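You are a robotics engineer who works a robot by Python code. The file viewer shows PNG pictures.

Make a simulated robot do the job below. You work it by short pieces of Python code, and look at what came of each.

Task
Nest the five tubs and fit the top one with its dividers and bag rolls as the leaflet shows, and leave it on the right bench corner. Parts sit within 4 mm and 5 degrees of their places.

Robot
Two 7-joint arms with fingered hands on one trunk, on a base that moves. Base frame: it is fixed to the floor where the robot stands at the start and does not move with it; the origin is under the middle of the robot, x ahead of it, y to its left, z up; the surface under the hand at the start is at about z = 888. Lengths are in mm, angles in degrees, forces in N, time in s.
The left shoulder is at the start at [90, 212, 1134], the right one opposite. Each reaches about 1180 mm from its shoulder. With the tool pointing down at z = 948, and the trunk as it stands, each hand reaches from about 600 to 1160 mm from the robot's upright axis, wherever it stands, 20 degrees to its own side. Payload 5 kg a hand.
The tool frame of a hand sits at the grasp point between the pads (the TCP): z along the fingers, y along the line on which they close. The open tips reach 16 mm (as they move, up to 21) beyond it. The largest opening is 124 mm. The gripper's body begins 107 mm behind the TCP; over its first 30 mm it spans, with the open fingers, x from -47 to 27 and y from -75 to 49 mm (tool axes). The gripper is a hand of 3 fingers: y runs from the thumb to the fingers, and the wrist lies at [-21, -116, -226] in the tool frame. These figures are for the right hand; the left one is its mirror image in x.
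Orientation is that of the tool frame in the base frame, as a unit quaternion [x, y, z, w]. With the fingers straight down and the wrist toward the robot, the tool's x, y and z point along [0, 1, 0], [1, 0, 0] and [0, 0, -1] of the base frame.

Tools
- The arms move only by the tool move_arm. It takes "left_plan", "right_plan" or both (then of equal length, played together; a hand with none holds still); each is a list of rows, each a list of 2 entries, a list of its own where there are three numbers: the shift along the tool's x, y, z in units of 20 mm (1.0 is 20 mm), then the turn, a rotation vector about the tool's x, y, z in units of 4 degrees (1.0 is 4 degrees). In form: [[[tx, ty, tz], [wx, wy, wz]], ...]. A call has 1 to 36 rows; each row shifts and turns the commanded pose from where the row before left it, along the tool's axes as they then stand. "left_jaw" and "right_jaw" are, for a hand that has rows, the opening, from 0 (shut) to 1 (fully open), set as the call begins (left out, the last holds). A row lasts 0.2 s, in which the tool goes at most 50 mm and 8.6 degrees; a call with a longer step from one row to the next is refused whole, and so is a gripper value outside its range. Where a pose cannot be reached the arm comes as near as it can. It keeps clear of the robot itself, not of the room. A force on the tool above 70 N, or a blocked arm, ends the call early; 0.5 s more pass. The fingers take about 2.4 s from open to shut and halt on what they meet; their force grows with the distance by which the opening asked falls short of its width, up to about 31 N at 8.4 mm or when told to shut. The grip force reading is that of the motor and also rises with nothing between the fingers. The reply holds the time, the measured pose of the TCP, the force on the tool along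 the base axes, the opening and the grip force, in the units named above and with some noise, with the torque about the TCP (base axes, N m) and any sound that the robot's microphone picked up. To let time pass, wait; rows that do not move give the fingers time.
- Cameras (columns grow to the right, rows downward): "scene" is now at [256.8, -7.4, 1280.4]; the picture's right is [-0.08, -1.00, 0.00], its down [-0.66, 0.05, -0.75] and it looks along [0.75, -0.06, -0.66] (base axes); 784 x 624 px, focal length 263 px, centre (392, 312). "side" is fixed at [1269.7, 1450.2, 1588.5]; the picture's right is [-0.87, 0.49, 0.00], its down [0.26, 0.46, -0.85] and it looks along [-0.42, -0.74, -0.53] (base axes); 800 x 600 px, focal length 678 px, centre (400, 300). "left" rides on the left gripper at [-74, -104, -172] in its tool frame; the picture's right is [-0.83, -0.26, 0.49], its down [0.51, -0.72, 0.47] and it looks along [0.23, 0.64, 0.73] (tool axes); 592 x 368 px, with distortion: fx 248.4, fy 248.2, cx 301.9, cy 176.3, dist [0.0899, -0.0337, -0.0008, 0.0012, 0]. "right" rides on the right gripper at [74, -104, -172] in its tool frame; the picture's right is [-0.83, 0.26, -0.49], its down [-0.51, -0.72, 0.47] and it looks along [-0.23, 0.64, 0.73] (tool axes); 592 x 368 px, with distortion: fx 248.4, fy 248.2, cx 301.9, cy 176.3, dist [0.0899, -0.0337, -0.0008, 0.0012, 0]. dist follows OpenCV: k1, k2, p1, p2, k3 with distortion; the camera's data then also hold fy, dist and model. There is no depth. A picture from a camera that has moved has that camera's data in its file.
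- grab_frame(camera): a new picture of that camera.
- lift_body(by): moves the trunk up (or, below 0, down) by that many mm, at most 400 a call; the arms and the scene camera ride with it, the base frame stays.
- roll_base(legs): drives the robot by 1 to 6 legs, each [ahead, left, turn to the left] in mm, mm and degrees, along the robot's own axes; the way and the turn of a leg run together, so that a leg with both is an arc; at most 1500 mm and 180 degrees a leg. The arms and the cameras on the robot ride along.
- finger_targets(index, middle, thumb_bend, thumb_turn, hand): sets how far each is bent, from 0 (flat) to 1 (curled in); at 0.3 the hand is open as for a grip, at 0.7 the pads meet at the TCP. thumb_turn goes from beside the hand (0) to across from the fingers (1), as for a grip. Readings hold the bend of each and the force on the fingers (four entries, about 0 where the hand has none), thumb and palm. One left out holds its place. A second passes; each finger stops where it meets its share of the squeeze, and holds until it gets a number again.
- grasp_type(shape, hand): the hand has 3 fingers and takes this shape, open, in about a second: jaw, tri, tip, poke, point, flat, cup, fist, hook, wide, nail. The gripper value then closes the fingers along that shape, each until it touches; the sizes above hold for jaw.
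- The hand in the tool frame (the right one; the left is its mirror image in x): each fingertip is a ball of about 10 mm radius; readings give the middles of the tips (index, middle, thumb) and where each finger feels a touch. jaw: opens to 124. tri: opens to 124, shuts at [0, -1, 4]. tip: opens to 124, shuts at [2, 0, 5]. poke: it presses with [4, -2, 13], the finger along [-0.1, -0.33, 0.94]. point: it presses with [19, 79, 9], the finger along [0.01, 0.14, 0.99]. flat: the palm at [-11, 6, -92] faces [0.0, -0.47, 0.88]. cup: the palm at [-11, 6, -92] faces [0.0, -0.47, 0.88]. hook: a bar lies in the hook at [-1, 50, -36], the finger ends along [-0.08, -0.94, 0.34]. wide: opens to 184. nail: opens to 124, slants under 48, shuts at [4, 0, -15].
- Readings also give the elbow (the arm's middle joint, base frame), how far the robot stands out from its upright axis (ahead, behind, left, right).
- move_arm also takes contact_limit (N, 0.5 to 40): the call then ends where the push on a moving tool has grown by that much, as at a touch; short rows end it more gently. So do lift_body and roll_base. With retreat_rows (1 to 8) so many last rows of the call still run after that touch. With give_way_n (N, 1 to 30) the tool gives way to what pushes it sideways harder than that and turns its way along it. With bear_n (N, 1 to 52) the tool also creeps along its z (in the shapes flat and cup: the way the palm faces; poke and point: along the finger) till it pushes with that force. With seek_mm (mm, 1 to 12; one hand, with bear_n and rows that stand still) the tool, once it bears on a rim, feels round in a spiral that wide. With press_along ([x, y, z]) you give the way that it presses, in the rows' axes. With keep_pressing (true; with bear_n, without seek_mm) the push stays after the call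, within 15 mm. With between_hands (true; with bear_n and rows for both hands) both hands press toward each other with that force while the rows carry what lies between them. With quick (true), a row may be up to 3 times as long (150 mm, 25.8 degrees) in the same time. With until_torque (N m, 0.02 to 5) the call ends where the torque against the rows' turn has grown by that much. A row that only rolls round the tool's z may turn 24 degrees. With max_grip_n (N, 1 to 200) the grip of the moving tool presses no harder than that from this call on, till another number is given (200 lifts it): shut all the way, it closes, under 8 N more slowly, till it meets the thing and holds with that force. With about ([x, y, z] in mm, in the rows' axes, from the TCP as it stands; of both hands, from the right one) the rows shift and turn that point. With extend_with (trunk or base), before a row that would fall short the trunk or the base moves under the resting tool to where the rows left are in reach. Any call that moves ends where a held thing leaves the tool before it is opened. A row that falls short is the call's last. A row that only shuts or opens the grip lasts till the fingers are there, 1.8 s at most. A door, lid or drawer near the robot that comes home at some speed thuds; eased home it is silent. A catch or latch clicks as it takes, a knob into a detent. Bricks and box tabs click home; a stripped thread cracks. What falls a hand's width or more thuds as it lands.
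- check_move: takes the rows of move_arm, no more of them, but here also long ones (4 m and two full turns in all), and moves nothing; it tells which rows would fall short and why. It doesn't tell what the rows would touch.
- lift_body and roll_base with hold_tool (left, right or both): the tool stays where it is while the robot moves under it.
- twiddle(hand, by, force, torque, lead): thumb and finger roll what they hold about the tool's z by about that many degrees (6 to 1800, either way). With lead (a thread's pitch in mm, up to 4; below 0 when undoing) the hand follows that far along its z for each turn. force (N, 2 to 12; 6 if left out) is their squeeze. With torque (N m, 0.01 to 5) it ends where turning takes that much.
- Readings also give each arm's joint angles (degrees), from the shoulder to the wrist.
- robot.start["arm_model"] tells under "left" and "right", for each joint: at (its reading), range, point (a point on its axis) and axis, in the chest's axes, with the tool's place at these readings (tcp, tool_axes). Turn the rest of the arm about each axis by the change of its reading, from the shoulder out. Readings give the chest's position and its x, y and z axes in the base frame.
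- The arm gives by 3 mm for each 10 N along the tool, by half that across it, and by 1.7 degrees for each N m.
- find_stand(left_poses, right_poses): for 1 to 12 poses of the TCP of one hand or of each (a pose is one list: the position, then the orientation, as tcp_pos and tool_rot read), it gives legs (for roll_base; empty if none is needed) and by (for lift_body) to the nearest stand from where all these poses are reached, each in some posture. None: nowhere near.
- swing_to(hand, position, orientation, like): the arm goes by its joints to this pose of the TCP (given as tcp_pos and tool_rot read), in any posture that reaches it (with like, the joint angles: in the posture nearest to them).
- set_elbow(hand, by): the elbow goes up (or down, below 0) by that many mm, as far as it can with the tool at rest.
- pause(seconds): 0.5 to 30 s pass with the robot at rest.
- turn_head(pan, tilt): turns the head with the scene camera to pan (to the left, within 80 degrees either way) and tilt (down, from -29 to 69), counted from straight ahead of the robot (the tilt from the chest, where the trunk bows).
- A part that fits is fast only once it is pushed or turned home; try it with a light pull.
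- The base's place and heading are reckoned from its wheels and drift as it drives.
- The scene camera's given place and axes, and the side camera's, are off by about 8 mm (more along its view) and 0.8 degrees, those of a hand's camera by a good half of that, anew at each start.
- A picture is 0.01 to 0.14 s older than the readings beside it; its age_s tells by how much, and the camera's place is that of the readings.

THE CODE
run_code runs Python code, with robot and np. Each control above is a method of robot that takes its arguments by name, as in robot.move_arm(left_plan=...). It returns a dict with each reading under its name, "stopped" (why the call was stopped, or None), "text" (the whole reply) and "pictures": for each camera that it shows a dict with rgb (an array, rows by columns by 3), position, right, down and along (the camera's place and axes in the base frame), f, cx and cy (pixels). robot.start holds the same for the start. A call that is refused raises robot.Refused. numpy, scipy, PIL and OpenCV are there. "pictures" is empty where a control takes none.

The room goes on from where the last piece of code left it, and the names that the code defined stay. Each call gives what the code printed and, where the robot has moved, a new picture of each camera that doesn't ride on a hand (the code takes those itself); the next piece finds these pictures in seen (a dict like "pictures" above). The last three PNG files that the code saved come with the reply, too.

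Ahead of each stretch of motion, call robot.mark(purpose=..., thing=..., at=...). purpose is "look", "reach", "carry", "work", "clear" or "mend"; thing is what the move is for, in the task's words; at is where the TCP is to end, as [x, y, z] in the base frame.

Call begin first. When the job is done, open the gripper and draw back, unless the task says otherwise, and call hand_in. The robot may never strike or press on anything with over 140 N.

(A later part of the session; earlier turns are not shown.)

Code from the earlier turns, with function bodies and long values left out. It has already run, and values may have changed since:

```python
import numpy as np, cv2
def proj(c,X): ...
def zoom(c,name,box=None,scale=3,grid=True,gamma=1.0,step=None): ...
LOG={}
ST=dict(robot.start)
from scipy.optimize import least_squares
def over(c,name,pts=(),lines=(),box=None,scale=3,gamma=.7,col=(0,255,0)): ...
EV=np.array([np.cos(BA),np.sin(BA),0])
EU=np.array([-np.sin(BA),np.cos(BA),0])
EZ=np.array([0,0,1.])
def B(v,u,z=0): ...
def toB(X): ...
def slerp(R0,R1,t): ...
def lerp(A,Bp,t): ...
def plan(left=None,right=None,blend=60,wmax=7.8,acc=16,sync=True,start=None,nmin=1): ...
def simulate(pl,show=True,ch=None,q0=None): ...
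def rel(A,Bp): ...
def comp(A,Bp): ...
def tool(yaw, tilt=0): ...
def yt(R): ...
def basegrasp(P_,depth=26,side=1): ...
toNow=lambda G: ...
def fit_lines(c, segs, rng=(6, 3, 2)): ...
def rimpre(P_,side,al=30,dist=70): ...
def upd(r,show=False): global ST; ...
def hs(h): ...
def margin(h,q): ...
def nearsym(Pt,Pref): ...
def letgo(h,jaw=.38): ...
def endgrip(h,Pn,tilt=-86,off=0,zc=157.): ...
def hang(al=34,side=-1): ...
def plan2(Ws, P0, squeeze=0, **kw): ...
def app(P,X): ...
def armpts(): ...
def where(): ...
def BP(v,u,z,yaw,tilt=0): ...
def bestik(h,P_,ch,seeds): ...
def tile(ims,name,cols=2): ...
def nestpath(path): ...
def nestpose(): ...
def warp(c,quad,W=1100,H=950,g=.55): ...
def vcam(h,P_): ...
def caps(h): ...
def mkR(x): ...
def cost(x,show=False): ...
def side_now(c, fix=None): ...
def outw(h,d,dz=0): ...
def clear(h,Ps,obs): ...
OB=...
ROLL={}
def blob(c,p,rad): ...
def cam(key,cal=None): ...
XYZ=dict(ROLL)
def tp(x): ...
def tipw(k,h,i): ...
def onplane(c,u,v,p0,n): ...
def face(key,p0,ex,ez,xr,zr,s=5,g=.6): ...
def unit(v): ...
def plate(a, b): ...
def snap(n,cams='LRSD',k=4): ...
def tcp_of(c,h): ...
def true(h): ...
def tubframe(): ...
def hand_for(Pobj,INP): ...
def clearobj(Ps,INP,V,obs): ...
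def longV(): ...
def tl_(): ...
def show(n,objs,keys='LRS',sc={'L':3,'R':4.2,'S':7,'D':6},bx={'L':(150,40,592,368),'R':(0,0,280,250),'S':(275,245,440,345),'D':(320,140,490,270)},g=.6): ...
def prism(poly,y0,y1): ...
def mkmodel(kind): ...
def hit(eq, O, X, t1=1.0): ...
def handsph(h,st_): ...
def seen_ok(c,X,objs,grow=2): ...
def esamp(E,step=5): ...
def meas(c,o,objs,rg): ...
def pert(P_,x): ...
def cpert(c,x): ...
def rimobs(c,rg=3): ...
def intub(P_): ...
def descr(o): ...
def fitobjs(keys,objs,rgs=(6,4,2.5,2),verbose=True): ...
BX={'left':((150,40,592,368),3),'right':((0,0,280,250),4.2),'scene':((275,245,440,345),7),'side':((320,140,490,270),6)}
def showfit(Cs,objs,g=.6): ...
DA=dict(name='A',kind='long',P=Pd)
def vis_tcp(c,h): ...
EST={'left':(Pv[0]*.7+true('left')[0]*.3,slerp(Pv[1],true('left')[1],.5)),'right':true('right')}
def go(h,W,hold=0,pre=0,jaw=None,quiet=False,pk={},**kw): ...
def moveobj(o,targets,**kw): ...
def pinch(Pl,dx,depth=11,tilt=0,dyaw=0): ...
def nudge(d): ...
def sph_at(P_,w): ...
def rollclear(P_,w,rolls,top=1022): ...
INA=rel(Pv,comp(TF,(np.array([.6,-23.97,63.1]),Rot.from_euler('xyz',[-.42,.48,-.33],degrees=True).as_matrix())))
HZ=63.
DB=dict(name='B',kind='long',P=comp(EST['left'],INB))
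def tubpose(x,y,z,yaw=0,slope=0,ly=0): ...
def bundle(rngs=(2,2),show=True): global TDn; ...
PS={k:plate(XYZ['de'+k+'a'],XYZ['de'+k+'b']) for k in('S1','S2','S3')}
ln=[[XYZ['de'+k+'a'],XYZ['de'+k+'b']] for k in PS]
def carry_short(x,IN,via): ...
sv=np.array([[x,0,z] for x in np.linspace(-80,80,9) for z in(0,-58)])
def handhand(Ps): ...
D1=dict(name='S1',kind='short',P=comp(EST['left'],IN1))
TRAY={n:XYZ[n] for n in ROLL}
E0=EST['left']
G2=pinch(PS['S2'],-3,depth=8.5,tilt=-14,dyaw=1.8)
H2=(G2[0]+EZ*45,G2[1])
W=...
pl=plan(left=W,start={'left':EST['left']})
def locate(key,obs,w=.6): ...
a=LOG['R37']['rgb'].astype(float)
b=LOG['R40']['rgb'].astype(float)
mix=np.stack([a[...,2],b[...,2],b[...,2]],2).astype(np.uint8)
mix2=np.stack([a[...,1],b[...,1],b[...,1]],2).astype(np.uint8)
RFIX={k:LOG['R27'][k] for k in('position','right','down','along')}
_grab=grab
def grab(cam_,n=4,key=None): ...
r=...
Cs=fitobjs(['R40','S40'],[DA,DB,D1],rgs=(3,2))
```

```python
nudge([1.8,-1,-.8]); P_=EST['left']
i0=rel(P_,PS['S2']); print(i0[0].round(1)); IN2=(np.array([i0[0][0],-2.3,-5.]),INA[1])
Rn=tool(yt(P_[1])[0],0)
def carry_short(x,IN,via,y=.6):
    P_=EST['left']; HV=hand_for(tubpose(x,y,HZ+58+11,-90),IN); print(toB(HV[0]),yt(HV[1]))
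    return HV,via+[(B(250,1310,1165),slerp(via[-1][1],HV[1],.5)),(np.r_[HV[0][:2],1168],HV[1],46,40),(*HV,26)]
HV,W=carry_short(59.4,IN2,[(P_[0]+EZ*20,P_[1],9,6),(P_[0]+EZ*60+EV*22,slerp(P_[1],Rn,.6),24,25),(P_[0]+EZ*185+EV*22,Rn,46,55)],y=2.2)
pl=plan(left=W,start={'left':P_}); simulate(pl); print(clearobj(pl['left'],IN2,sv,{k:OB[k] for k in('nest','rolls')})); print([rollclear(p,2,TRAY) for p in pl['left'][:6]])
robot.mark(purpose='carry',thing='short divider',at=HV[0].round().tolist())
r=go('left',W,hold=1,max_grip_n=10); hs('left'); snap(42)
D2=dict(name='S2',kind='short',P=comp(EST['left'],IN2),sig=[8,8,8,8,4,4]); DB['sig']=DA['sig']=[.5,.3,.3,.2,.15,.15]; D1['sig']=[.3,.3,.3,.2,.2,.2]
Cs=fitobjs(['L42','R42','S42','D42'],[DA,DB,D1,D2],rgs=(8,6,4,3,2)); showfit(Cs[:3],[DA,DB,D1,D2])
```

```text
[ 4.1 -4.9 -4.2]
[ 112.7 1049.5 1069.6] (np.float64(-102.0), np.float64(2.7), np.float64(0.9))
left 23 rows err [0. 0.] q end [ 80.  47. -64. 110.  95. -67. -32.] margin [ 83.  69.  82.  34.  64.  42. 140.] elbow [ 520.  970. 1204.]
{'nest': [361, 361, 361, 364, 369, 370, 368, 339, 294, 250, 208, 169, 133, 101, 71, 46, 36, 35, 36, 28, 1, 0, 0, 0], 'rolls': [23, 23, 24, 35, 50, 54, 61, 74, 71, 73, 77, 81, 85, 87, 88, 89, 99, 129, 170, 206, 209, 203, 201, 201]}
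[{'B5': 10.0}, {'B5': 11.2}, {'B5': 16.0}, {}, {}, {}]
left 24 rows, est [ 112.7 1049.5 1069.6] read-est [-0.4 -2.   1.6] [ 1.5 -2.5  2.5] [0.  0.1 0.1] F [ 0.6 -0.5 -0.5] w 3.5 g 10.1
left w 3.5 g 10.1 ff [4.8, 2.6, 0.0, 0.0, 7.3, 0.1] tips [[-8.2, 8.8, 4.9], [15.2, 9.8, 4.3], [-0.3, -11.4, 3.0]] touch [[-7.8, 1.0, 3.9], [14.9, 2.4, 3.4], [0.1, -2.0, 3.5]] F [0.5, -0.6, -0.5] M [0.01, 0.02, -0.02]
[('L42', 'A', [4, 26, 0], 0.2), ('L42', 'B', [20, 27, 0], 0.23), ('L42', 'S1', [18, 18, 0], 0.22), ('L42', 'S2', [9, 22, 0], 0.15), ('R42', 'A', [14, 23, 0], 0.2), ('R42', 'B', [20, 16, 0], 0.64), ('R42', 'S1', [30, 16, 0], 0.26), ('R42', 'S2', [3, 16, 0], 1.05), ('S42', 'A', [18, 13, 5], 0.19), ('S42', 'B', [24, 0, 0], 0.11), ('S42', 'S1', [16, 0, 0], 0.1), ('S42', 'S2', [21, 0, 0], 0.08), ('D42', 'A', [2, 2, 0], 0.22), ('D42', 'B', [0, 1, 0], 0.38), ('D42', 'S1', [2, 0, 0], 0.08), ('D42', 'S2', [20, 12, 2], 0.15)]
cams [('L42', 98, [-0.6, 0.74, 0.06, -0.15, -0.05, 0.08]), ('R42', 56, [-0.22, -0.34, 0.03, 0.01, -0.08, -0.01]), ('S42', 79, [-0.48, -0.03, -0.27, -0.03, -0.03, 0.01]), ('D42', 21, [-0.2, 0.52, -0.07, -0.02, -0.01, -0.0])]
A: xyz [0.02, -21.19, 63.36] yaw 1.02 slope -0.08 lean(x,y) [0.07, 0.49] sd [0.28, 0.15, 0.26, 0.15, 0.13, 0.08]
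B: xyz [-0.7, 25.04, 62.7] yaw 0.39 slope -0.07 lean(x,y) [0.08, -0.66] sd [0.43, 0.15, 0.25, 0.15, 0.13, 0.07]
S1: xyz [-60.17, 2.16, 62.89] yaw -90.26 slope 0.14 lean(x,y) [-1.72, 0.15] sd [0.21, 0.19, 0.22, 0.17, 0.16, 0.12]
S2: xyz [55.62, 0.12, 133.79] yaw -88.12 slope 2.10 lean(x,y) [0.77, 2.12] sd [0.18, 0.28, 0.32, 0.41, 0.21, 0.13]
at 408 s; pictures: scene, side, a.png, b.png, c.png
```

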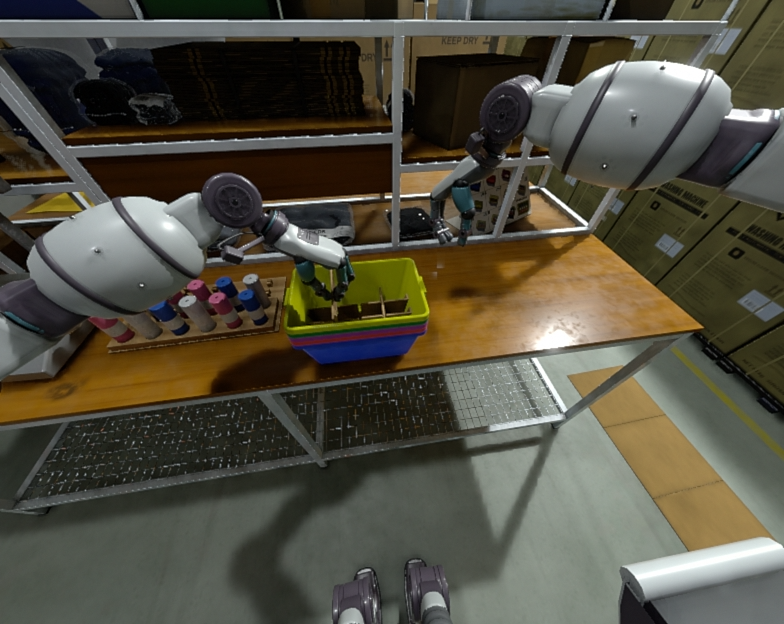

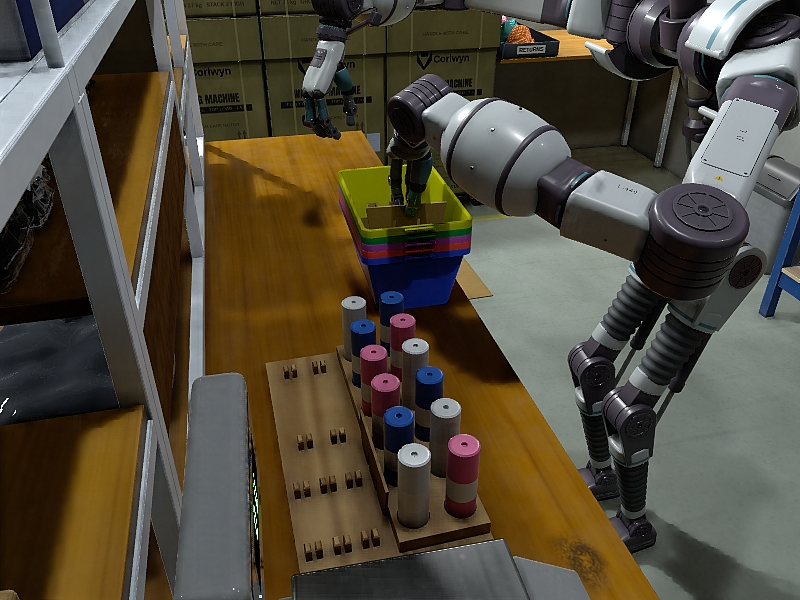

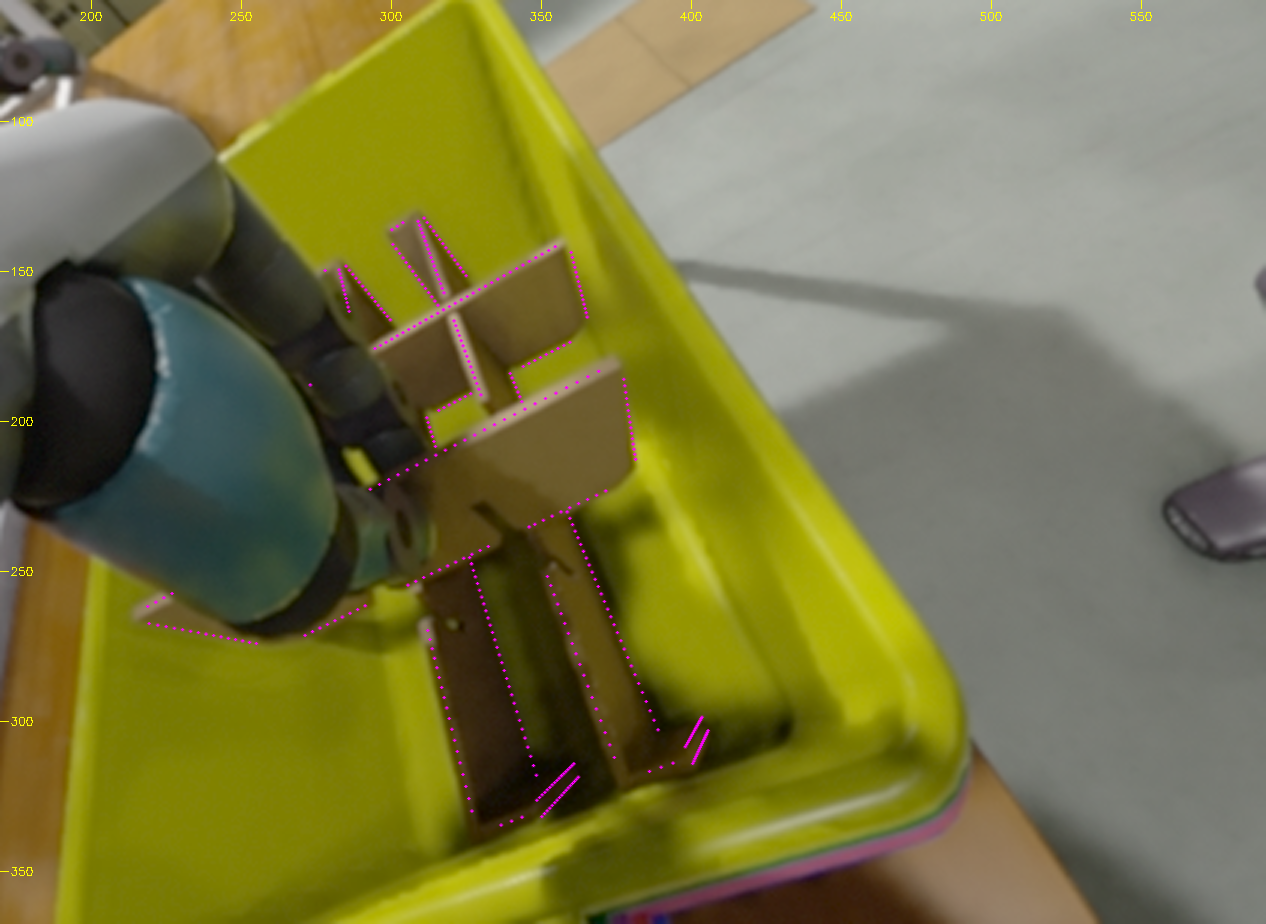

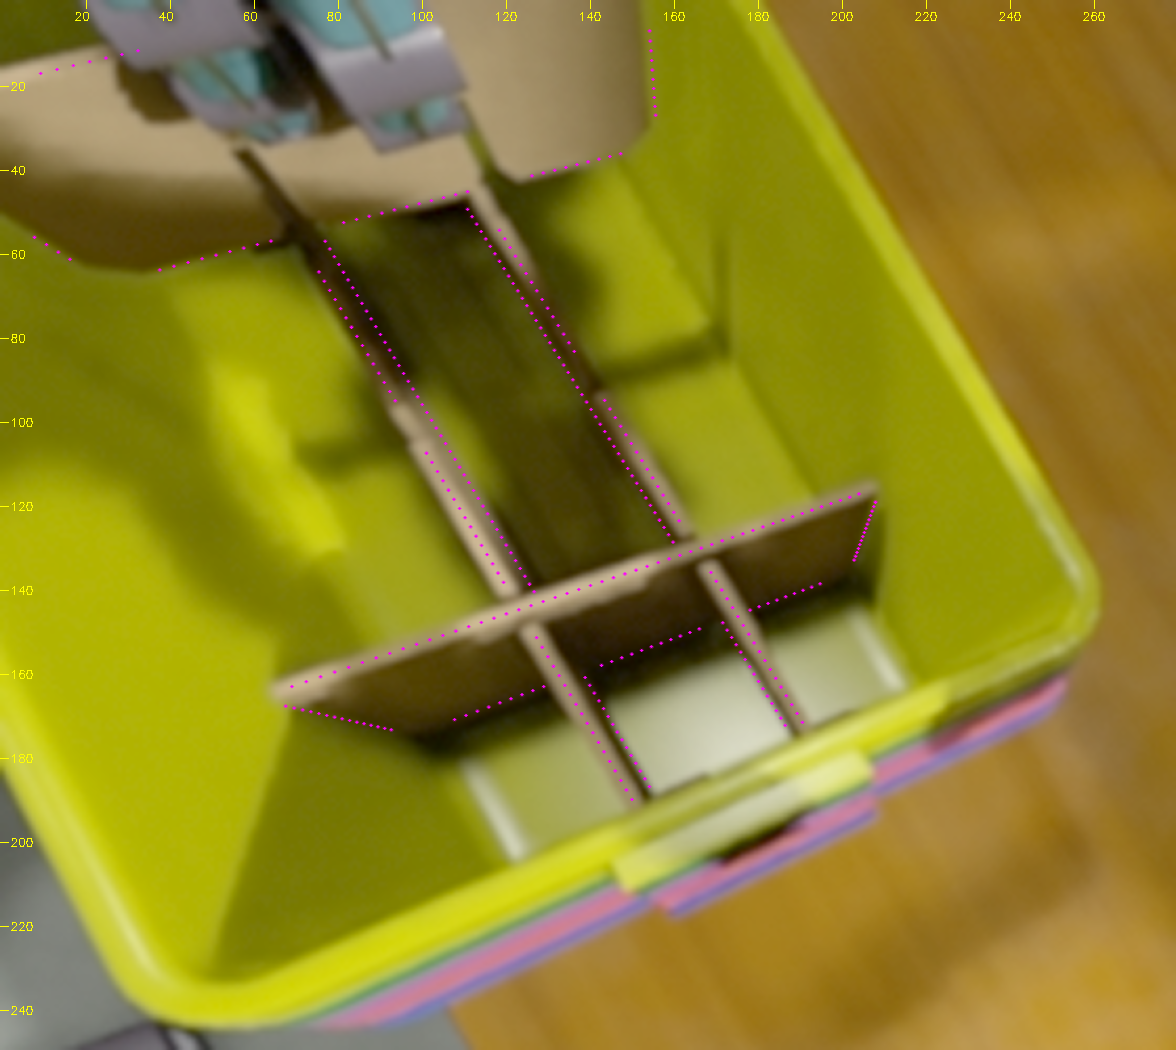

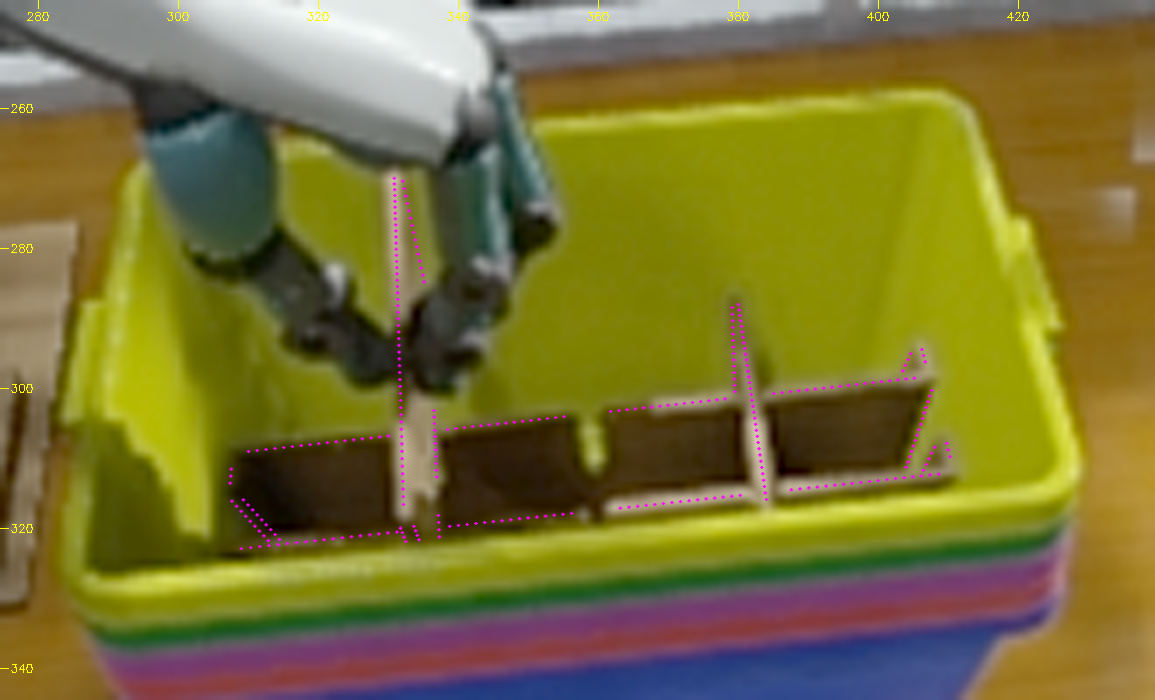

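```python
robot.mark(purpose='carry',thing='short divider',at=(EST['left'][0]-EZ*70).round().tolist())
r=moveobj(D2,[(tubpose(59.1,2.4,124.5,-89.3),4)],hold=1)
snap(43); D2['sig']=[3,3,3,2,2,2]
Cs=fitobjs(['L43','R43','S43','D43'],[DA,DB,D1,D2],rgs=(4,3,2))
tile([zoom(LOG['R43'],None,(20,0,170,100),7,gamma=.6),zoom(LOG['L43'],None,(290,190,400,290),7,gamma=.5)],'a.png',1)
```

```text
left 4 rows, est [ 110.2 1053.3 1060.6] read-est [-0.3 -2.1  2.8] [ 1.4 -0.2  1.6] [-0.  -0.1  0.2] F [0.  0.  0.2] w 3.5 g 10.3
[('L43', 'A', [0, 14, 0], 0.19), ('L43', 'B', [21, 31, 0], 0.18), ('L43', 'S1', [16, 18, 0], 0.19), ('L43', 'S2', [10, 21, 0], 0.15), ('R43', 'A', [17, 21, 0], 0.28), ('R43', 'B', [20, 17, 0], 0.7), ('R43', 'S1', [30, 16, 0], 0.25), ('R43', 'S2', [3, 18, 0], 0.42), ('S43', 'A', [20, 10, 10], 0.17), ('S43', 'B', [26, 0, 0], 0.12), ('S43', 'S1', [17, 0, 0], 0.1), ('S43', 'S2', [20, 0, 0], 0.06), ('D43', 'A', [8, 6, 0], 0.29), ('D43', 'B', [0, 6, 0], 0.19), ('D43', 'S1', [2, 0, 0], 0.02), ('D43', 'S2', [23, 5, 0], 0.16)]
cams [('L43', 89, [0.53, 1.76, -0.58, -0.16, 0.03, 0.03]), ('R43', 56, [-0.36, -0.42, 0.09, 0.02, -0.1, -0.02]), ('S43', 80, [-0.34, 0.03, -0.02, -0.03, -0.02, 0.01]), ('D43', 28, [0.03, 0.35, 0.18, -0.01, 0.01, 0.0])]
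A: xyz [-0.29, -21.25, 63.16] yaw 1.08 slope -0.06 lean(x,y) [0.06, 0.38] sd [0.29, 0.15, 0.25, 0.16, 0.14, 0.09]
B: xyz [-0.78, 25.19, 62.81] yaw 0.33 slope -0.08 lean(x,y) [0.09, -0.46] sd [0.44, 0.14, 0.25, 0.14, 0.13, 0.07]
S1: xyz [-60.27, 1.91, 63.03] yaw -90.17 slope 0.11 lean(x,y) [-1.58, 0.11] sd [0.2, 0.19, 0.22, 0.17, 0.16, 0.12]
S2: xyz [60.55, 3.08, 125.02] yaw -89.27 slope 0.07 lean(x,y) [-0.45, 0.06] sd [0.17, 0.26, 0.29, 0.32, 0.2, 0.13]
at 409 s; pictures: scene, side, a.png
```

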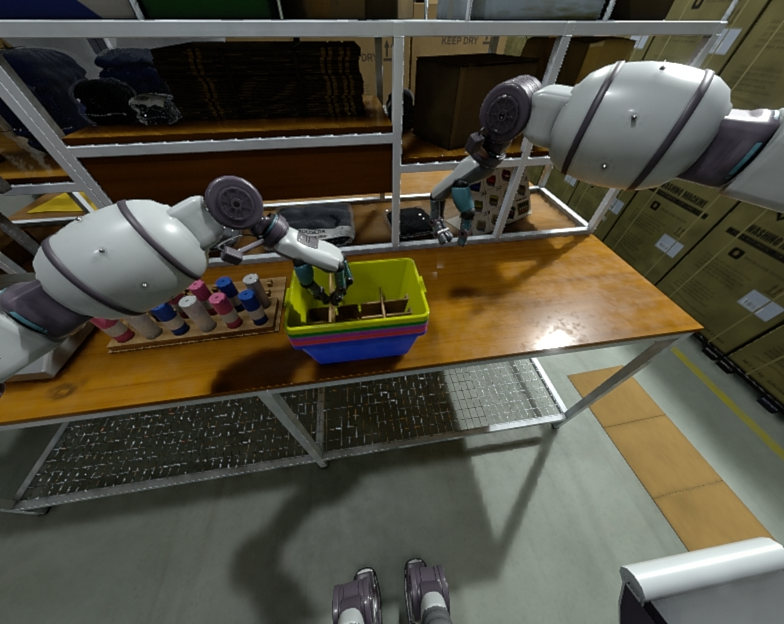

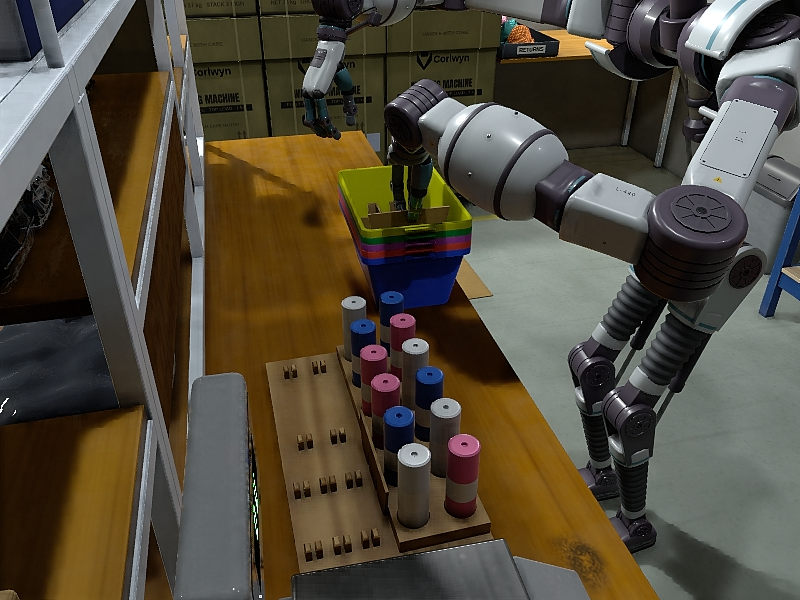

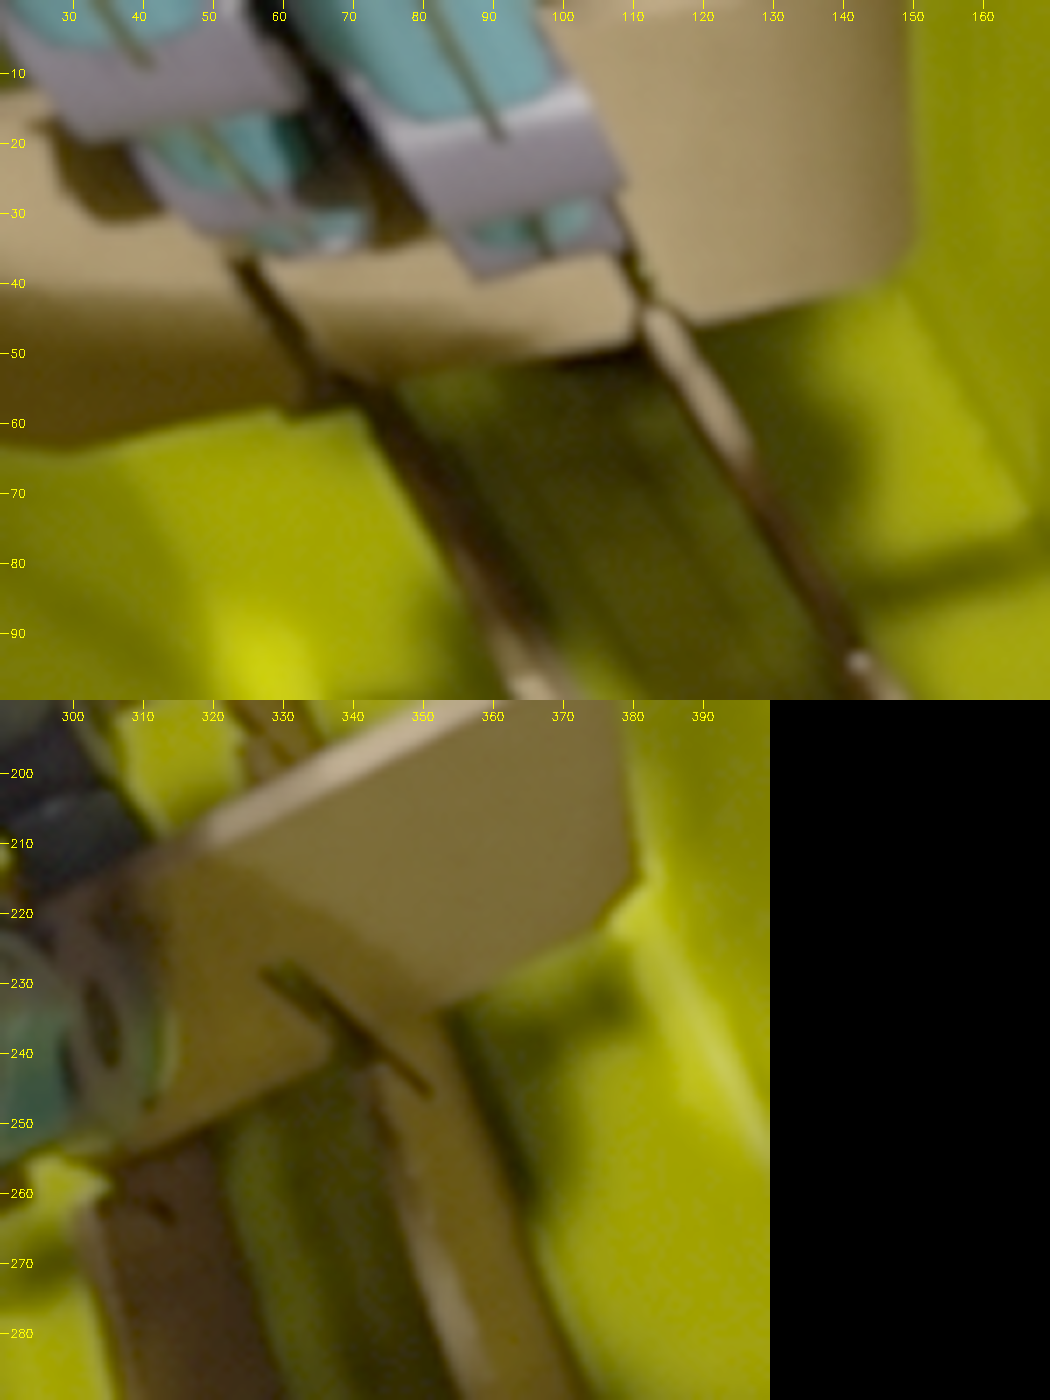

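```python
r=moveobj(D2,[(tubpose(59.7,2.6,112,-89.3),4),(tubpose(59.6,2.5,88,-89.3),4),(tubpose(59.6,1.2,72,-89.3),4),(tubpose(59.6,1.2,60.5,-89.3),2.5)],contact_limit=4,pk=dict(blend=3)); hs('left'); print(descr(D2))
snap(44); DB['sig']=DA['sig']=[.7,2,.3,.2,.15,1]; D1['sig']=[.7,1,.3,1,.3,.5]
Cs=fitobjs(['L44','R44','S44','D44'],[DA,DB,D1,D2],rgs=(4,3,2)); showfit(Cs[:3],[DA,DB,D1,D2])
```

```text
left 18 rows, est [ 112.1 1052.2  996. ] read-est [-0.5 -1.8  2.7] [-0.6 -0.8  4.5] [0.1 0.3 0.3] F [ 2.9 -0.5  1.6] w 3.1 g 9.8
left w 3.1 g 9.8 ff [5.3, 3.2, 0.0, 0.0, 8.0, 0.1] tips [[-9.5, 7.2, 3.6], [15.6, 8.8, 4.7], [-0.3, -11.4, 3.0]] touch [[-9.5, 0.5, 3.9], [15.1, 2.0, 4.8], [0.7, -3.6, 2.7]] F [2.7, -1.2, 1.6] M [-0.03, -0.04, 0.0]
S2: xyz [59.6, 1.2, 60.5] yaw -89.30 slope -0.00 lean(x,y) [0.0, 0.0]
[('L44', 'A', [6, 6, 0], 0.2), ('L44', 'B', [24, 31, 0], 0.24), ('L44', 'S1', [15, 15, 0], 0.07), ('L44', 'S2', [11, 21, 0], 0.15), ('R44', 'A', [15, 14, 0], 0.19), ('R44', 'B', [20, 27, 0], 0.4), ('R44', 'S1', [30, 16, 0], 0.27), ('R44', 'S2', [17, 19, 0], 0.25), ('S44', 'A', [26, 17, 5], 0.15), ('S44', 'B', [26, 0, 0], 0.11), ('S44', 'S1', [17, 0, 0], 0.11), ('S44', 'S2', [12, 2, 0], 0.07), ('D44', 'A', [20, 9, 0], 0.13), ('D44', 'S1', [11, 1, 0], 0.19)]
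cams [('L44', 88, [-0.93, 0.42, -0.92, -0.09, 0.0, 0.08]), ('R44', 55, [-0.34, -0.34, 0.18, -0.06, -0.01, 0.06]), ('S44', 79, [-0.31, -0.13, 0.12, -0.02, -0.01, 0.02]), ('D44', 13, [0.07, 0.06, 0.03, -0.0, 0.0, -0.0])]
A: xyz [0.22, -23.25, 63.29] yaw 0.52 slope -0.01 lean(x,y) [0.01, 0.09] sd [0.37, 0.2, 0.25, 0.15, 0.13, 0.12]
B: xyz [-1.14, 25.57, 62.62] yaw 0.18 slope -0.04 lean(x,y) [0.04, 0.05] sd [0.64, 0.16, 0.25, 0.13, 0.13, 0.07]
S1: xyz [-60.45, 0.8, 63.08] yaw -89.88 slope 0.00 lean(x,y) [-1.06, -0.0] sd [0.24, 0.26, 0.2, 0.36, 0.19, 0.15]
S2: xyz [59.2, 0.99, 63.24] yaw -90.12 slope 0.55 lean(x,y) [0.5, 0.55] sd [0.2, 0.25, 0.41, 0.29, 0.22, 0.13]
at 413 s; pictures: scene, side, a.png, b.png, c.png
```

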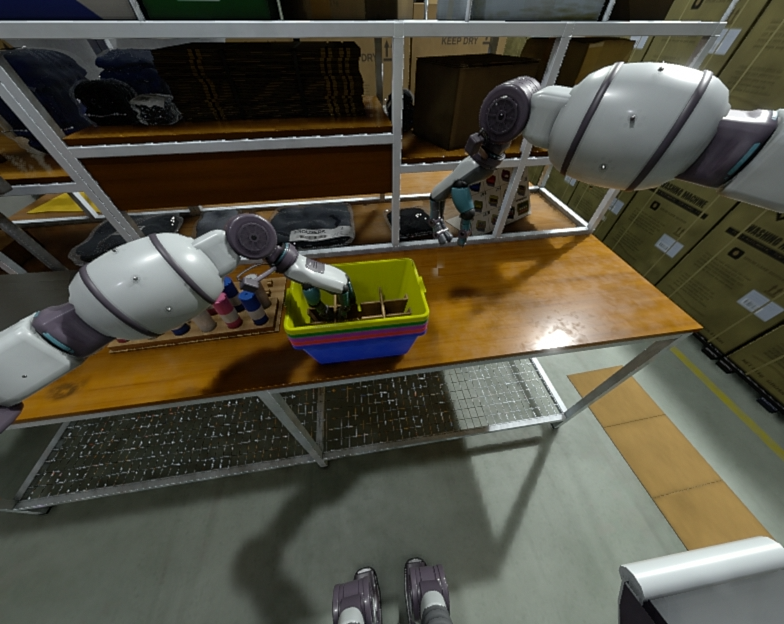

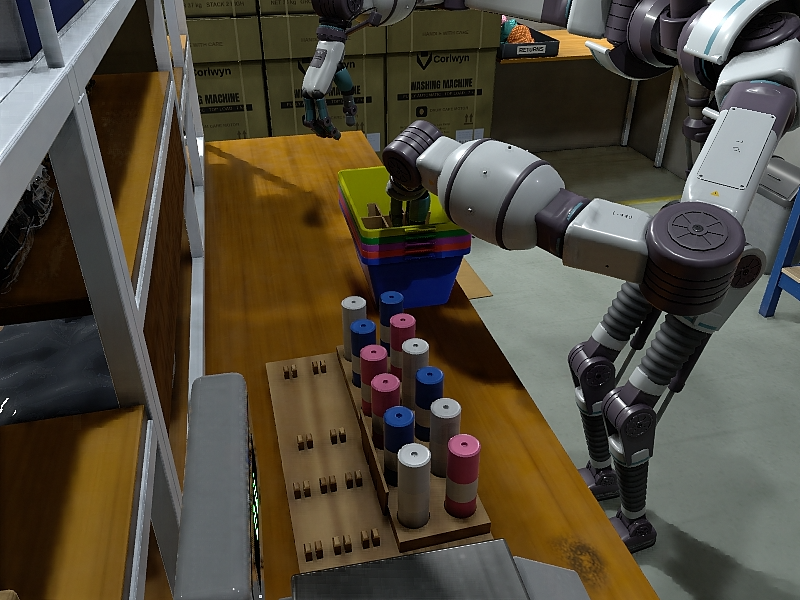

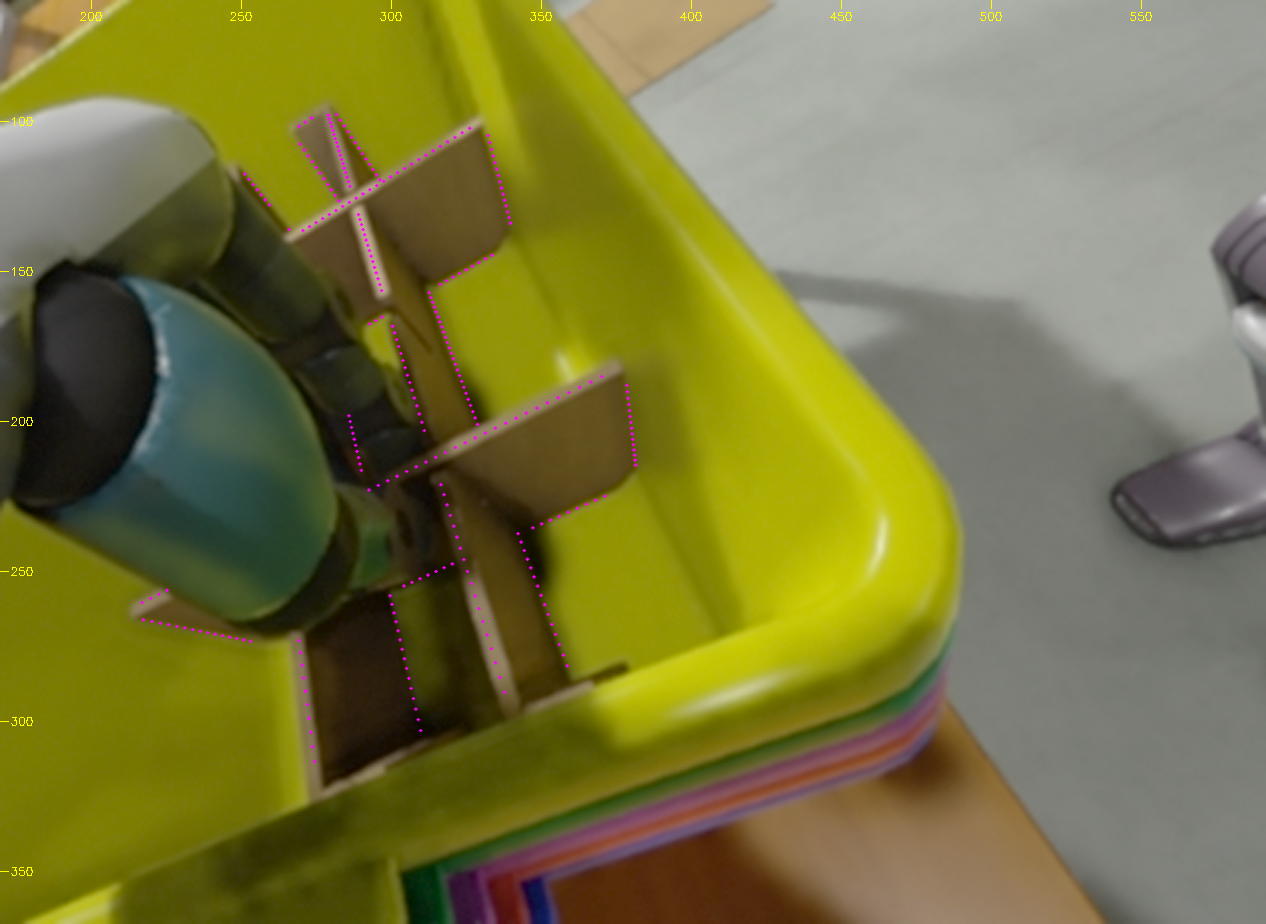

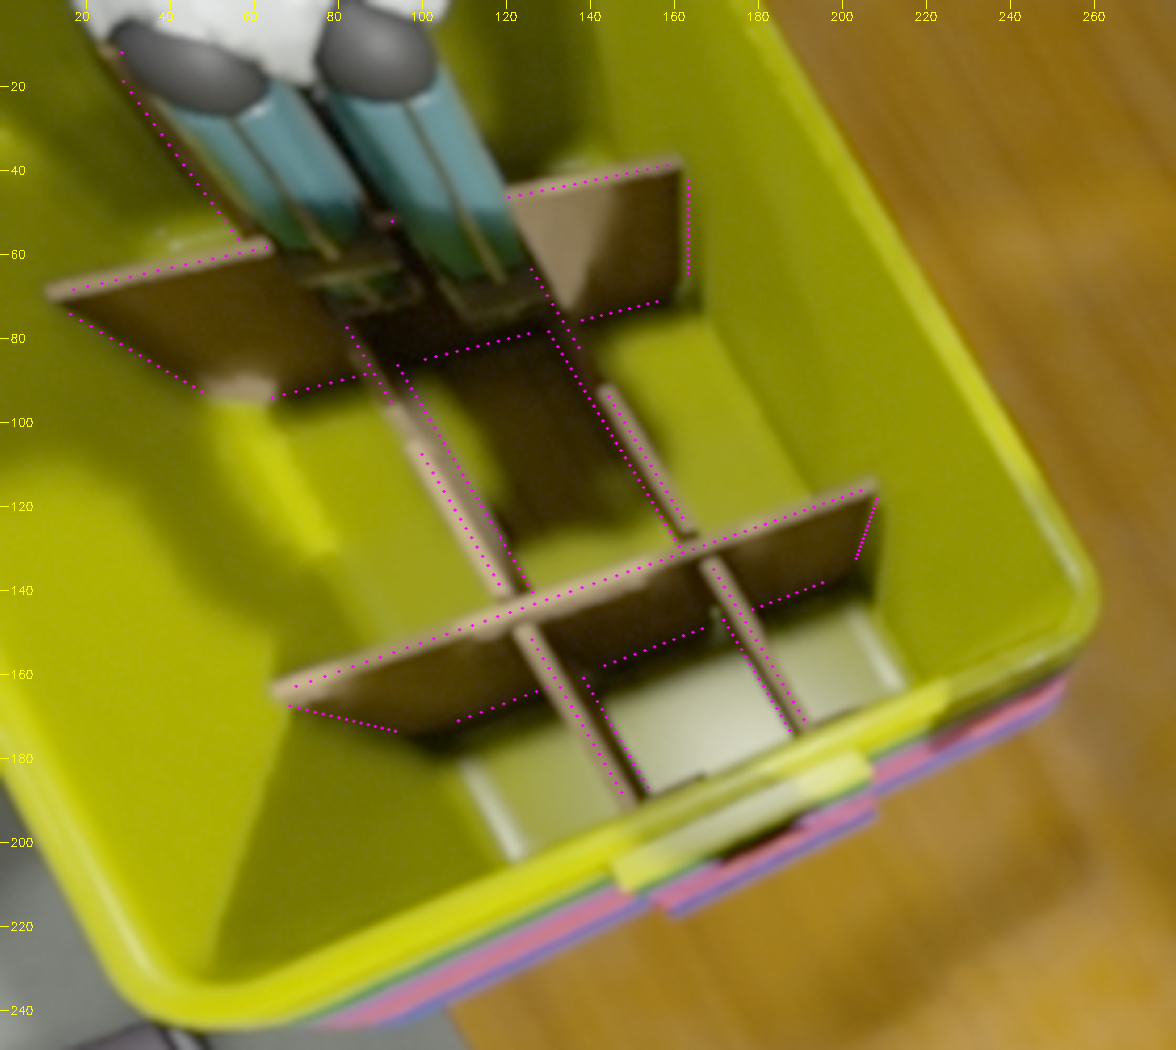

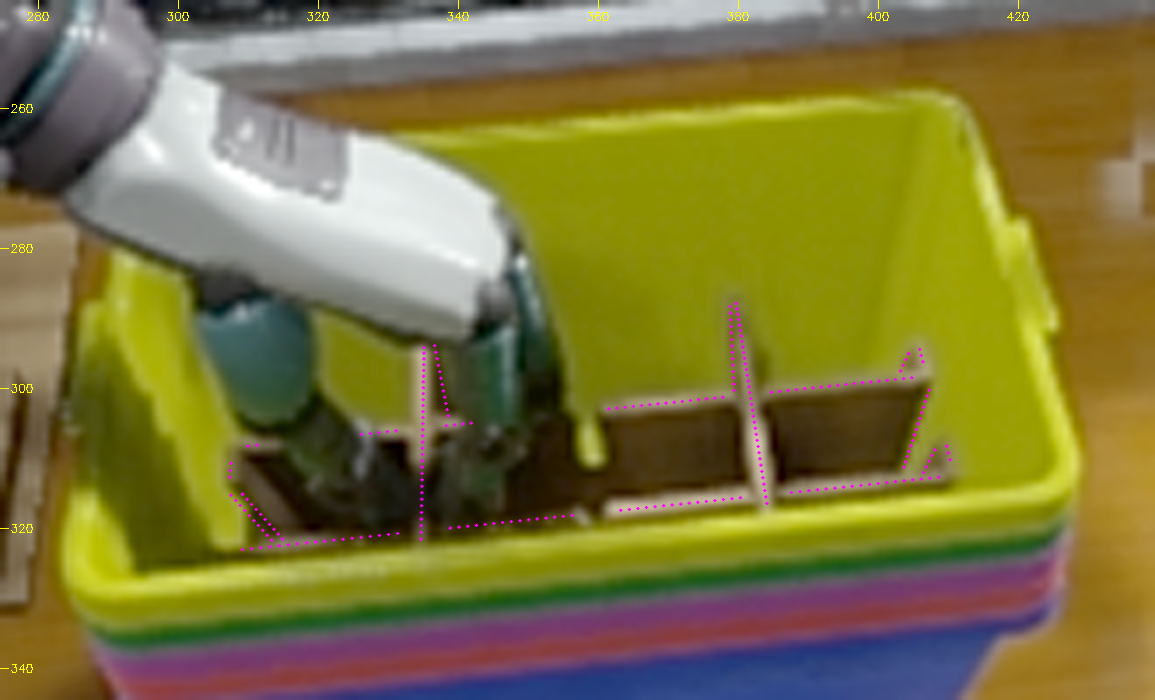

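```python
nudge([-.3,-.8,2]); E0=EST['left']
robot.mark(purpose='clear',thing='short divider',at=(E0[0]+EZ*105).round().tolist())
r=go('left',[(E0[0]+EZ*3+EV*.8,E0[1],3,1),(E0[0]+EZ*20+EV*.8,E0[1],10),(E0[0]+EZ*105,E0[1])],pre=2,jaw=18)
G3=pinch(PS['S3'],-14,depth=10.5,tilt=-27,dyaw=1.8); H3=(G3[0]+EZ*50+EV*4,G3[1])
robot.mark(purpose='reach',thing='short divider',at=G3[0].round().tolist())
W=[(E0[0]+EZ*140+EU*40,slerp(E0[1],G3[1],.06),46,45),(B(215,1300,1140),slerp(E0[1],G3[1],.55)),(G3[0]+EZ*150+EV*6,G3[1],46,50),H3]
pl=plan(left=W,start={'left':EST['left']}); simulate(pl); print(clear('left',pl['left'][1:],OB),[rollclear(p,19,TRAY) for p in pl['left'][-4:]+[lerp(H3,G3,.5),G3]])
r=go('left',W,hold=1)
snap(45)
over(cam('L45'),'a.png',lines=ln[2:],pts=[XYZ[n] for n in ROLL],scale=2.4,gamma=.55)
over(cam('D45'),'b.png',lines=ln[2:],pts=[app(EST['left'],t) for t in ST['left_fingertips']],box=(290,350,450,520),scale=6,gamma=.5)
D2['sig']=[1,1,1,1,.5,.5]; Cs=fitobjs(['R45','S45'],[DA,DB,D1,D2],rgs=(3,2)); over(Cs[0],'c.png',box=BX['right'][0],scale=4)
```

```text
left 8 rows, est [ 111.8 1051.4 1103. ] read-est [-1.1 -0.7 -1.8] [-0.3  0.3 -1. ] [0.1 0.4 0.3] F [-0.   0.1 -0.2] w 20.6 g 0.0
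left 17 rows err [0. 0.] q end [ 92.  54. -77.  61.  80. -78.   9.] margin [ 73.  70.  70.  35.  64.  30. 142.] elbow [ 511. 1012. 1274.]
{'nest': 9, 'rolls': -13, 'rack': 112, 'scale': 147} [{}, {'B5': 18.8}, {'B4': 11.7, 'B5': 8.6}, {'B4': 11.4, 'B5': 8.3}, {'B4': 9.5, 'B5': 6.7}, {'B4': 5.0, 'B5': 5.7}]
left 18 rows, est [ 298.7 1522.6  999.5] read-est [ 0.7 -1.1 -1.4] [-0.7 -0.1 -0.7] [-0.   0.2  0.1] F [ 1.8 -0.6 -0.3] w 20.6 g 0.0
[('R45', 'A', [35, 27, 0], 0.26), ('R45', 'B', [40, 27, 0], 0.35), ('R45', 'S1', [30, 17, 0], 0.22), ('R45', 'S2', [30, 18, 0], 0.22), ('S45', 'A', [43, 17, 5], 0.17), ('S45', 'B', [41, 0, 0], 0.15), ('S45', 'S1', [16, 0, 0], 0.08), ('S45', 'S2', [21, 0, 0], 0.14)]
cams [('R45', 57, [-0.35, -0.57, 0.01, -0.04, 0.0, 0.04]), ('S45', 93, [-0.41, -0.09, -0.17, -0.03, -0.03, 0.01])]
A: xyz [0.34, -22.64, 63.31] yaw 0.19 slope -0.06 lean(x,y) [0.06, 0.38] sd [0.37, 0.17, 0.25, 0.15, 0.13, 0.1]
B: xyz [-0.98, 24.9, 62.93] yaw 0.36 slope 0.04 lean(x,y) [-0.04, -0.01] sd [0.62, 0.17, 0.24, 0.14, 0.13, 0.1]
S1: xyz [-60.57, 1.54, 62.96] yaw -90.03 slope -0.09 lean(x,y) [-1.12, -0.09] sd [0.36, 0.28, 0.28, 0.49, 0.27, 0.19]
S2: xyz [59.54, 1.93, 62.85] yaw -90.10 slope 0.37 lean(x,y) [-1.73, 0.37] sd [0.39, 0.39, 0.58, 0.62, 0.34, 0.27]
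at 420 s; pictures: scene, side, a.png, b.png, c.png
```

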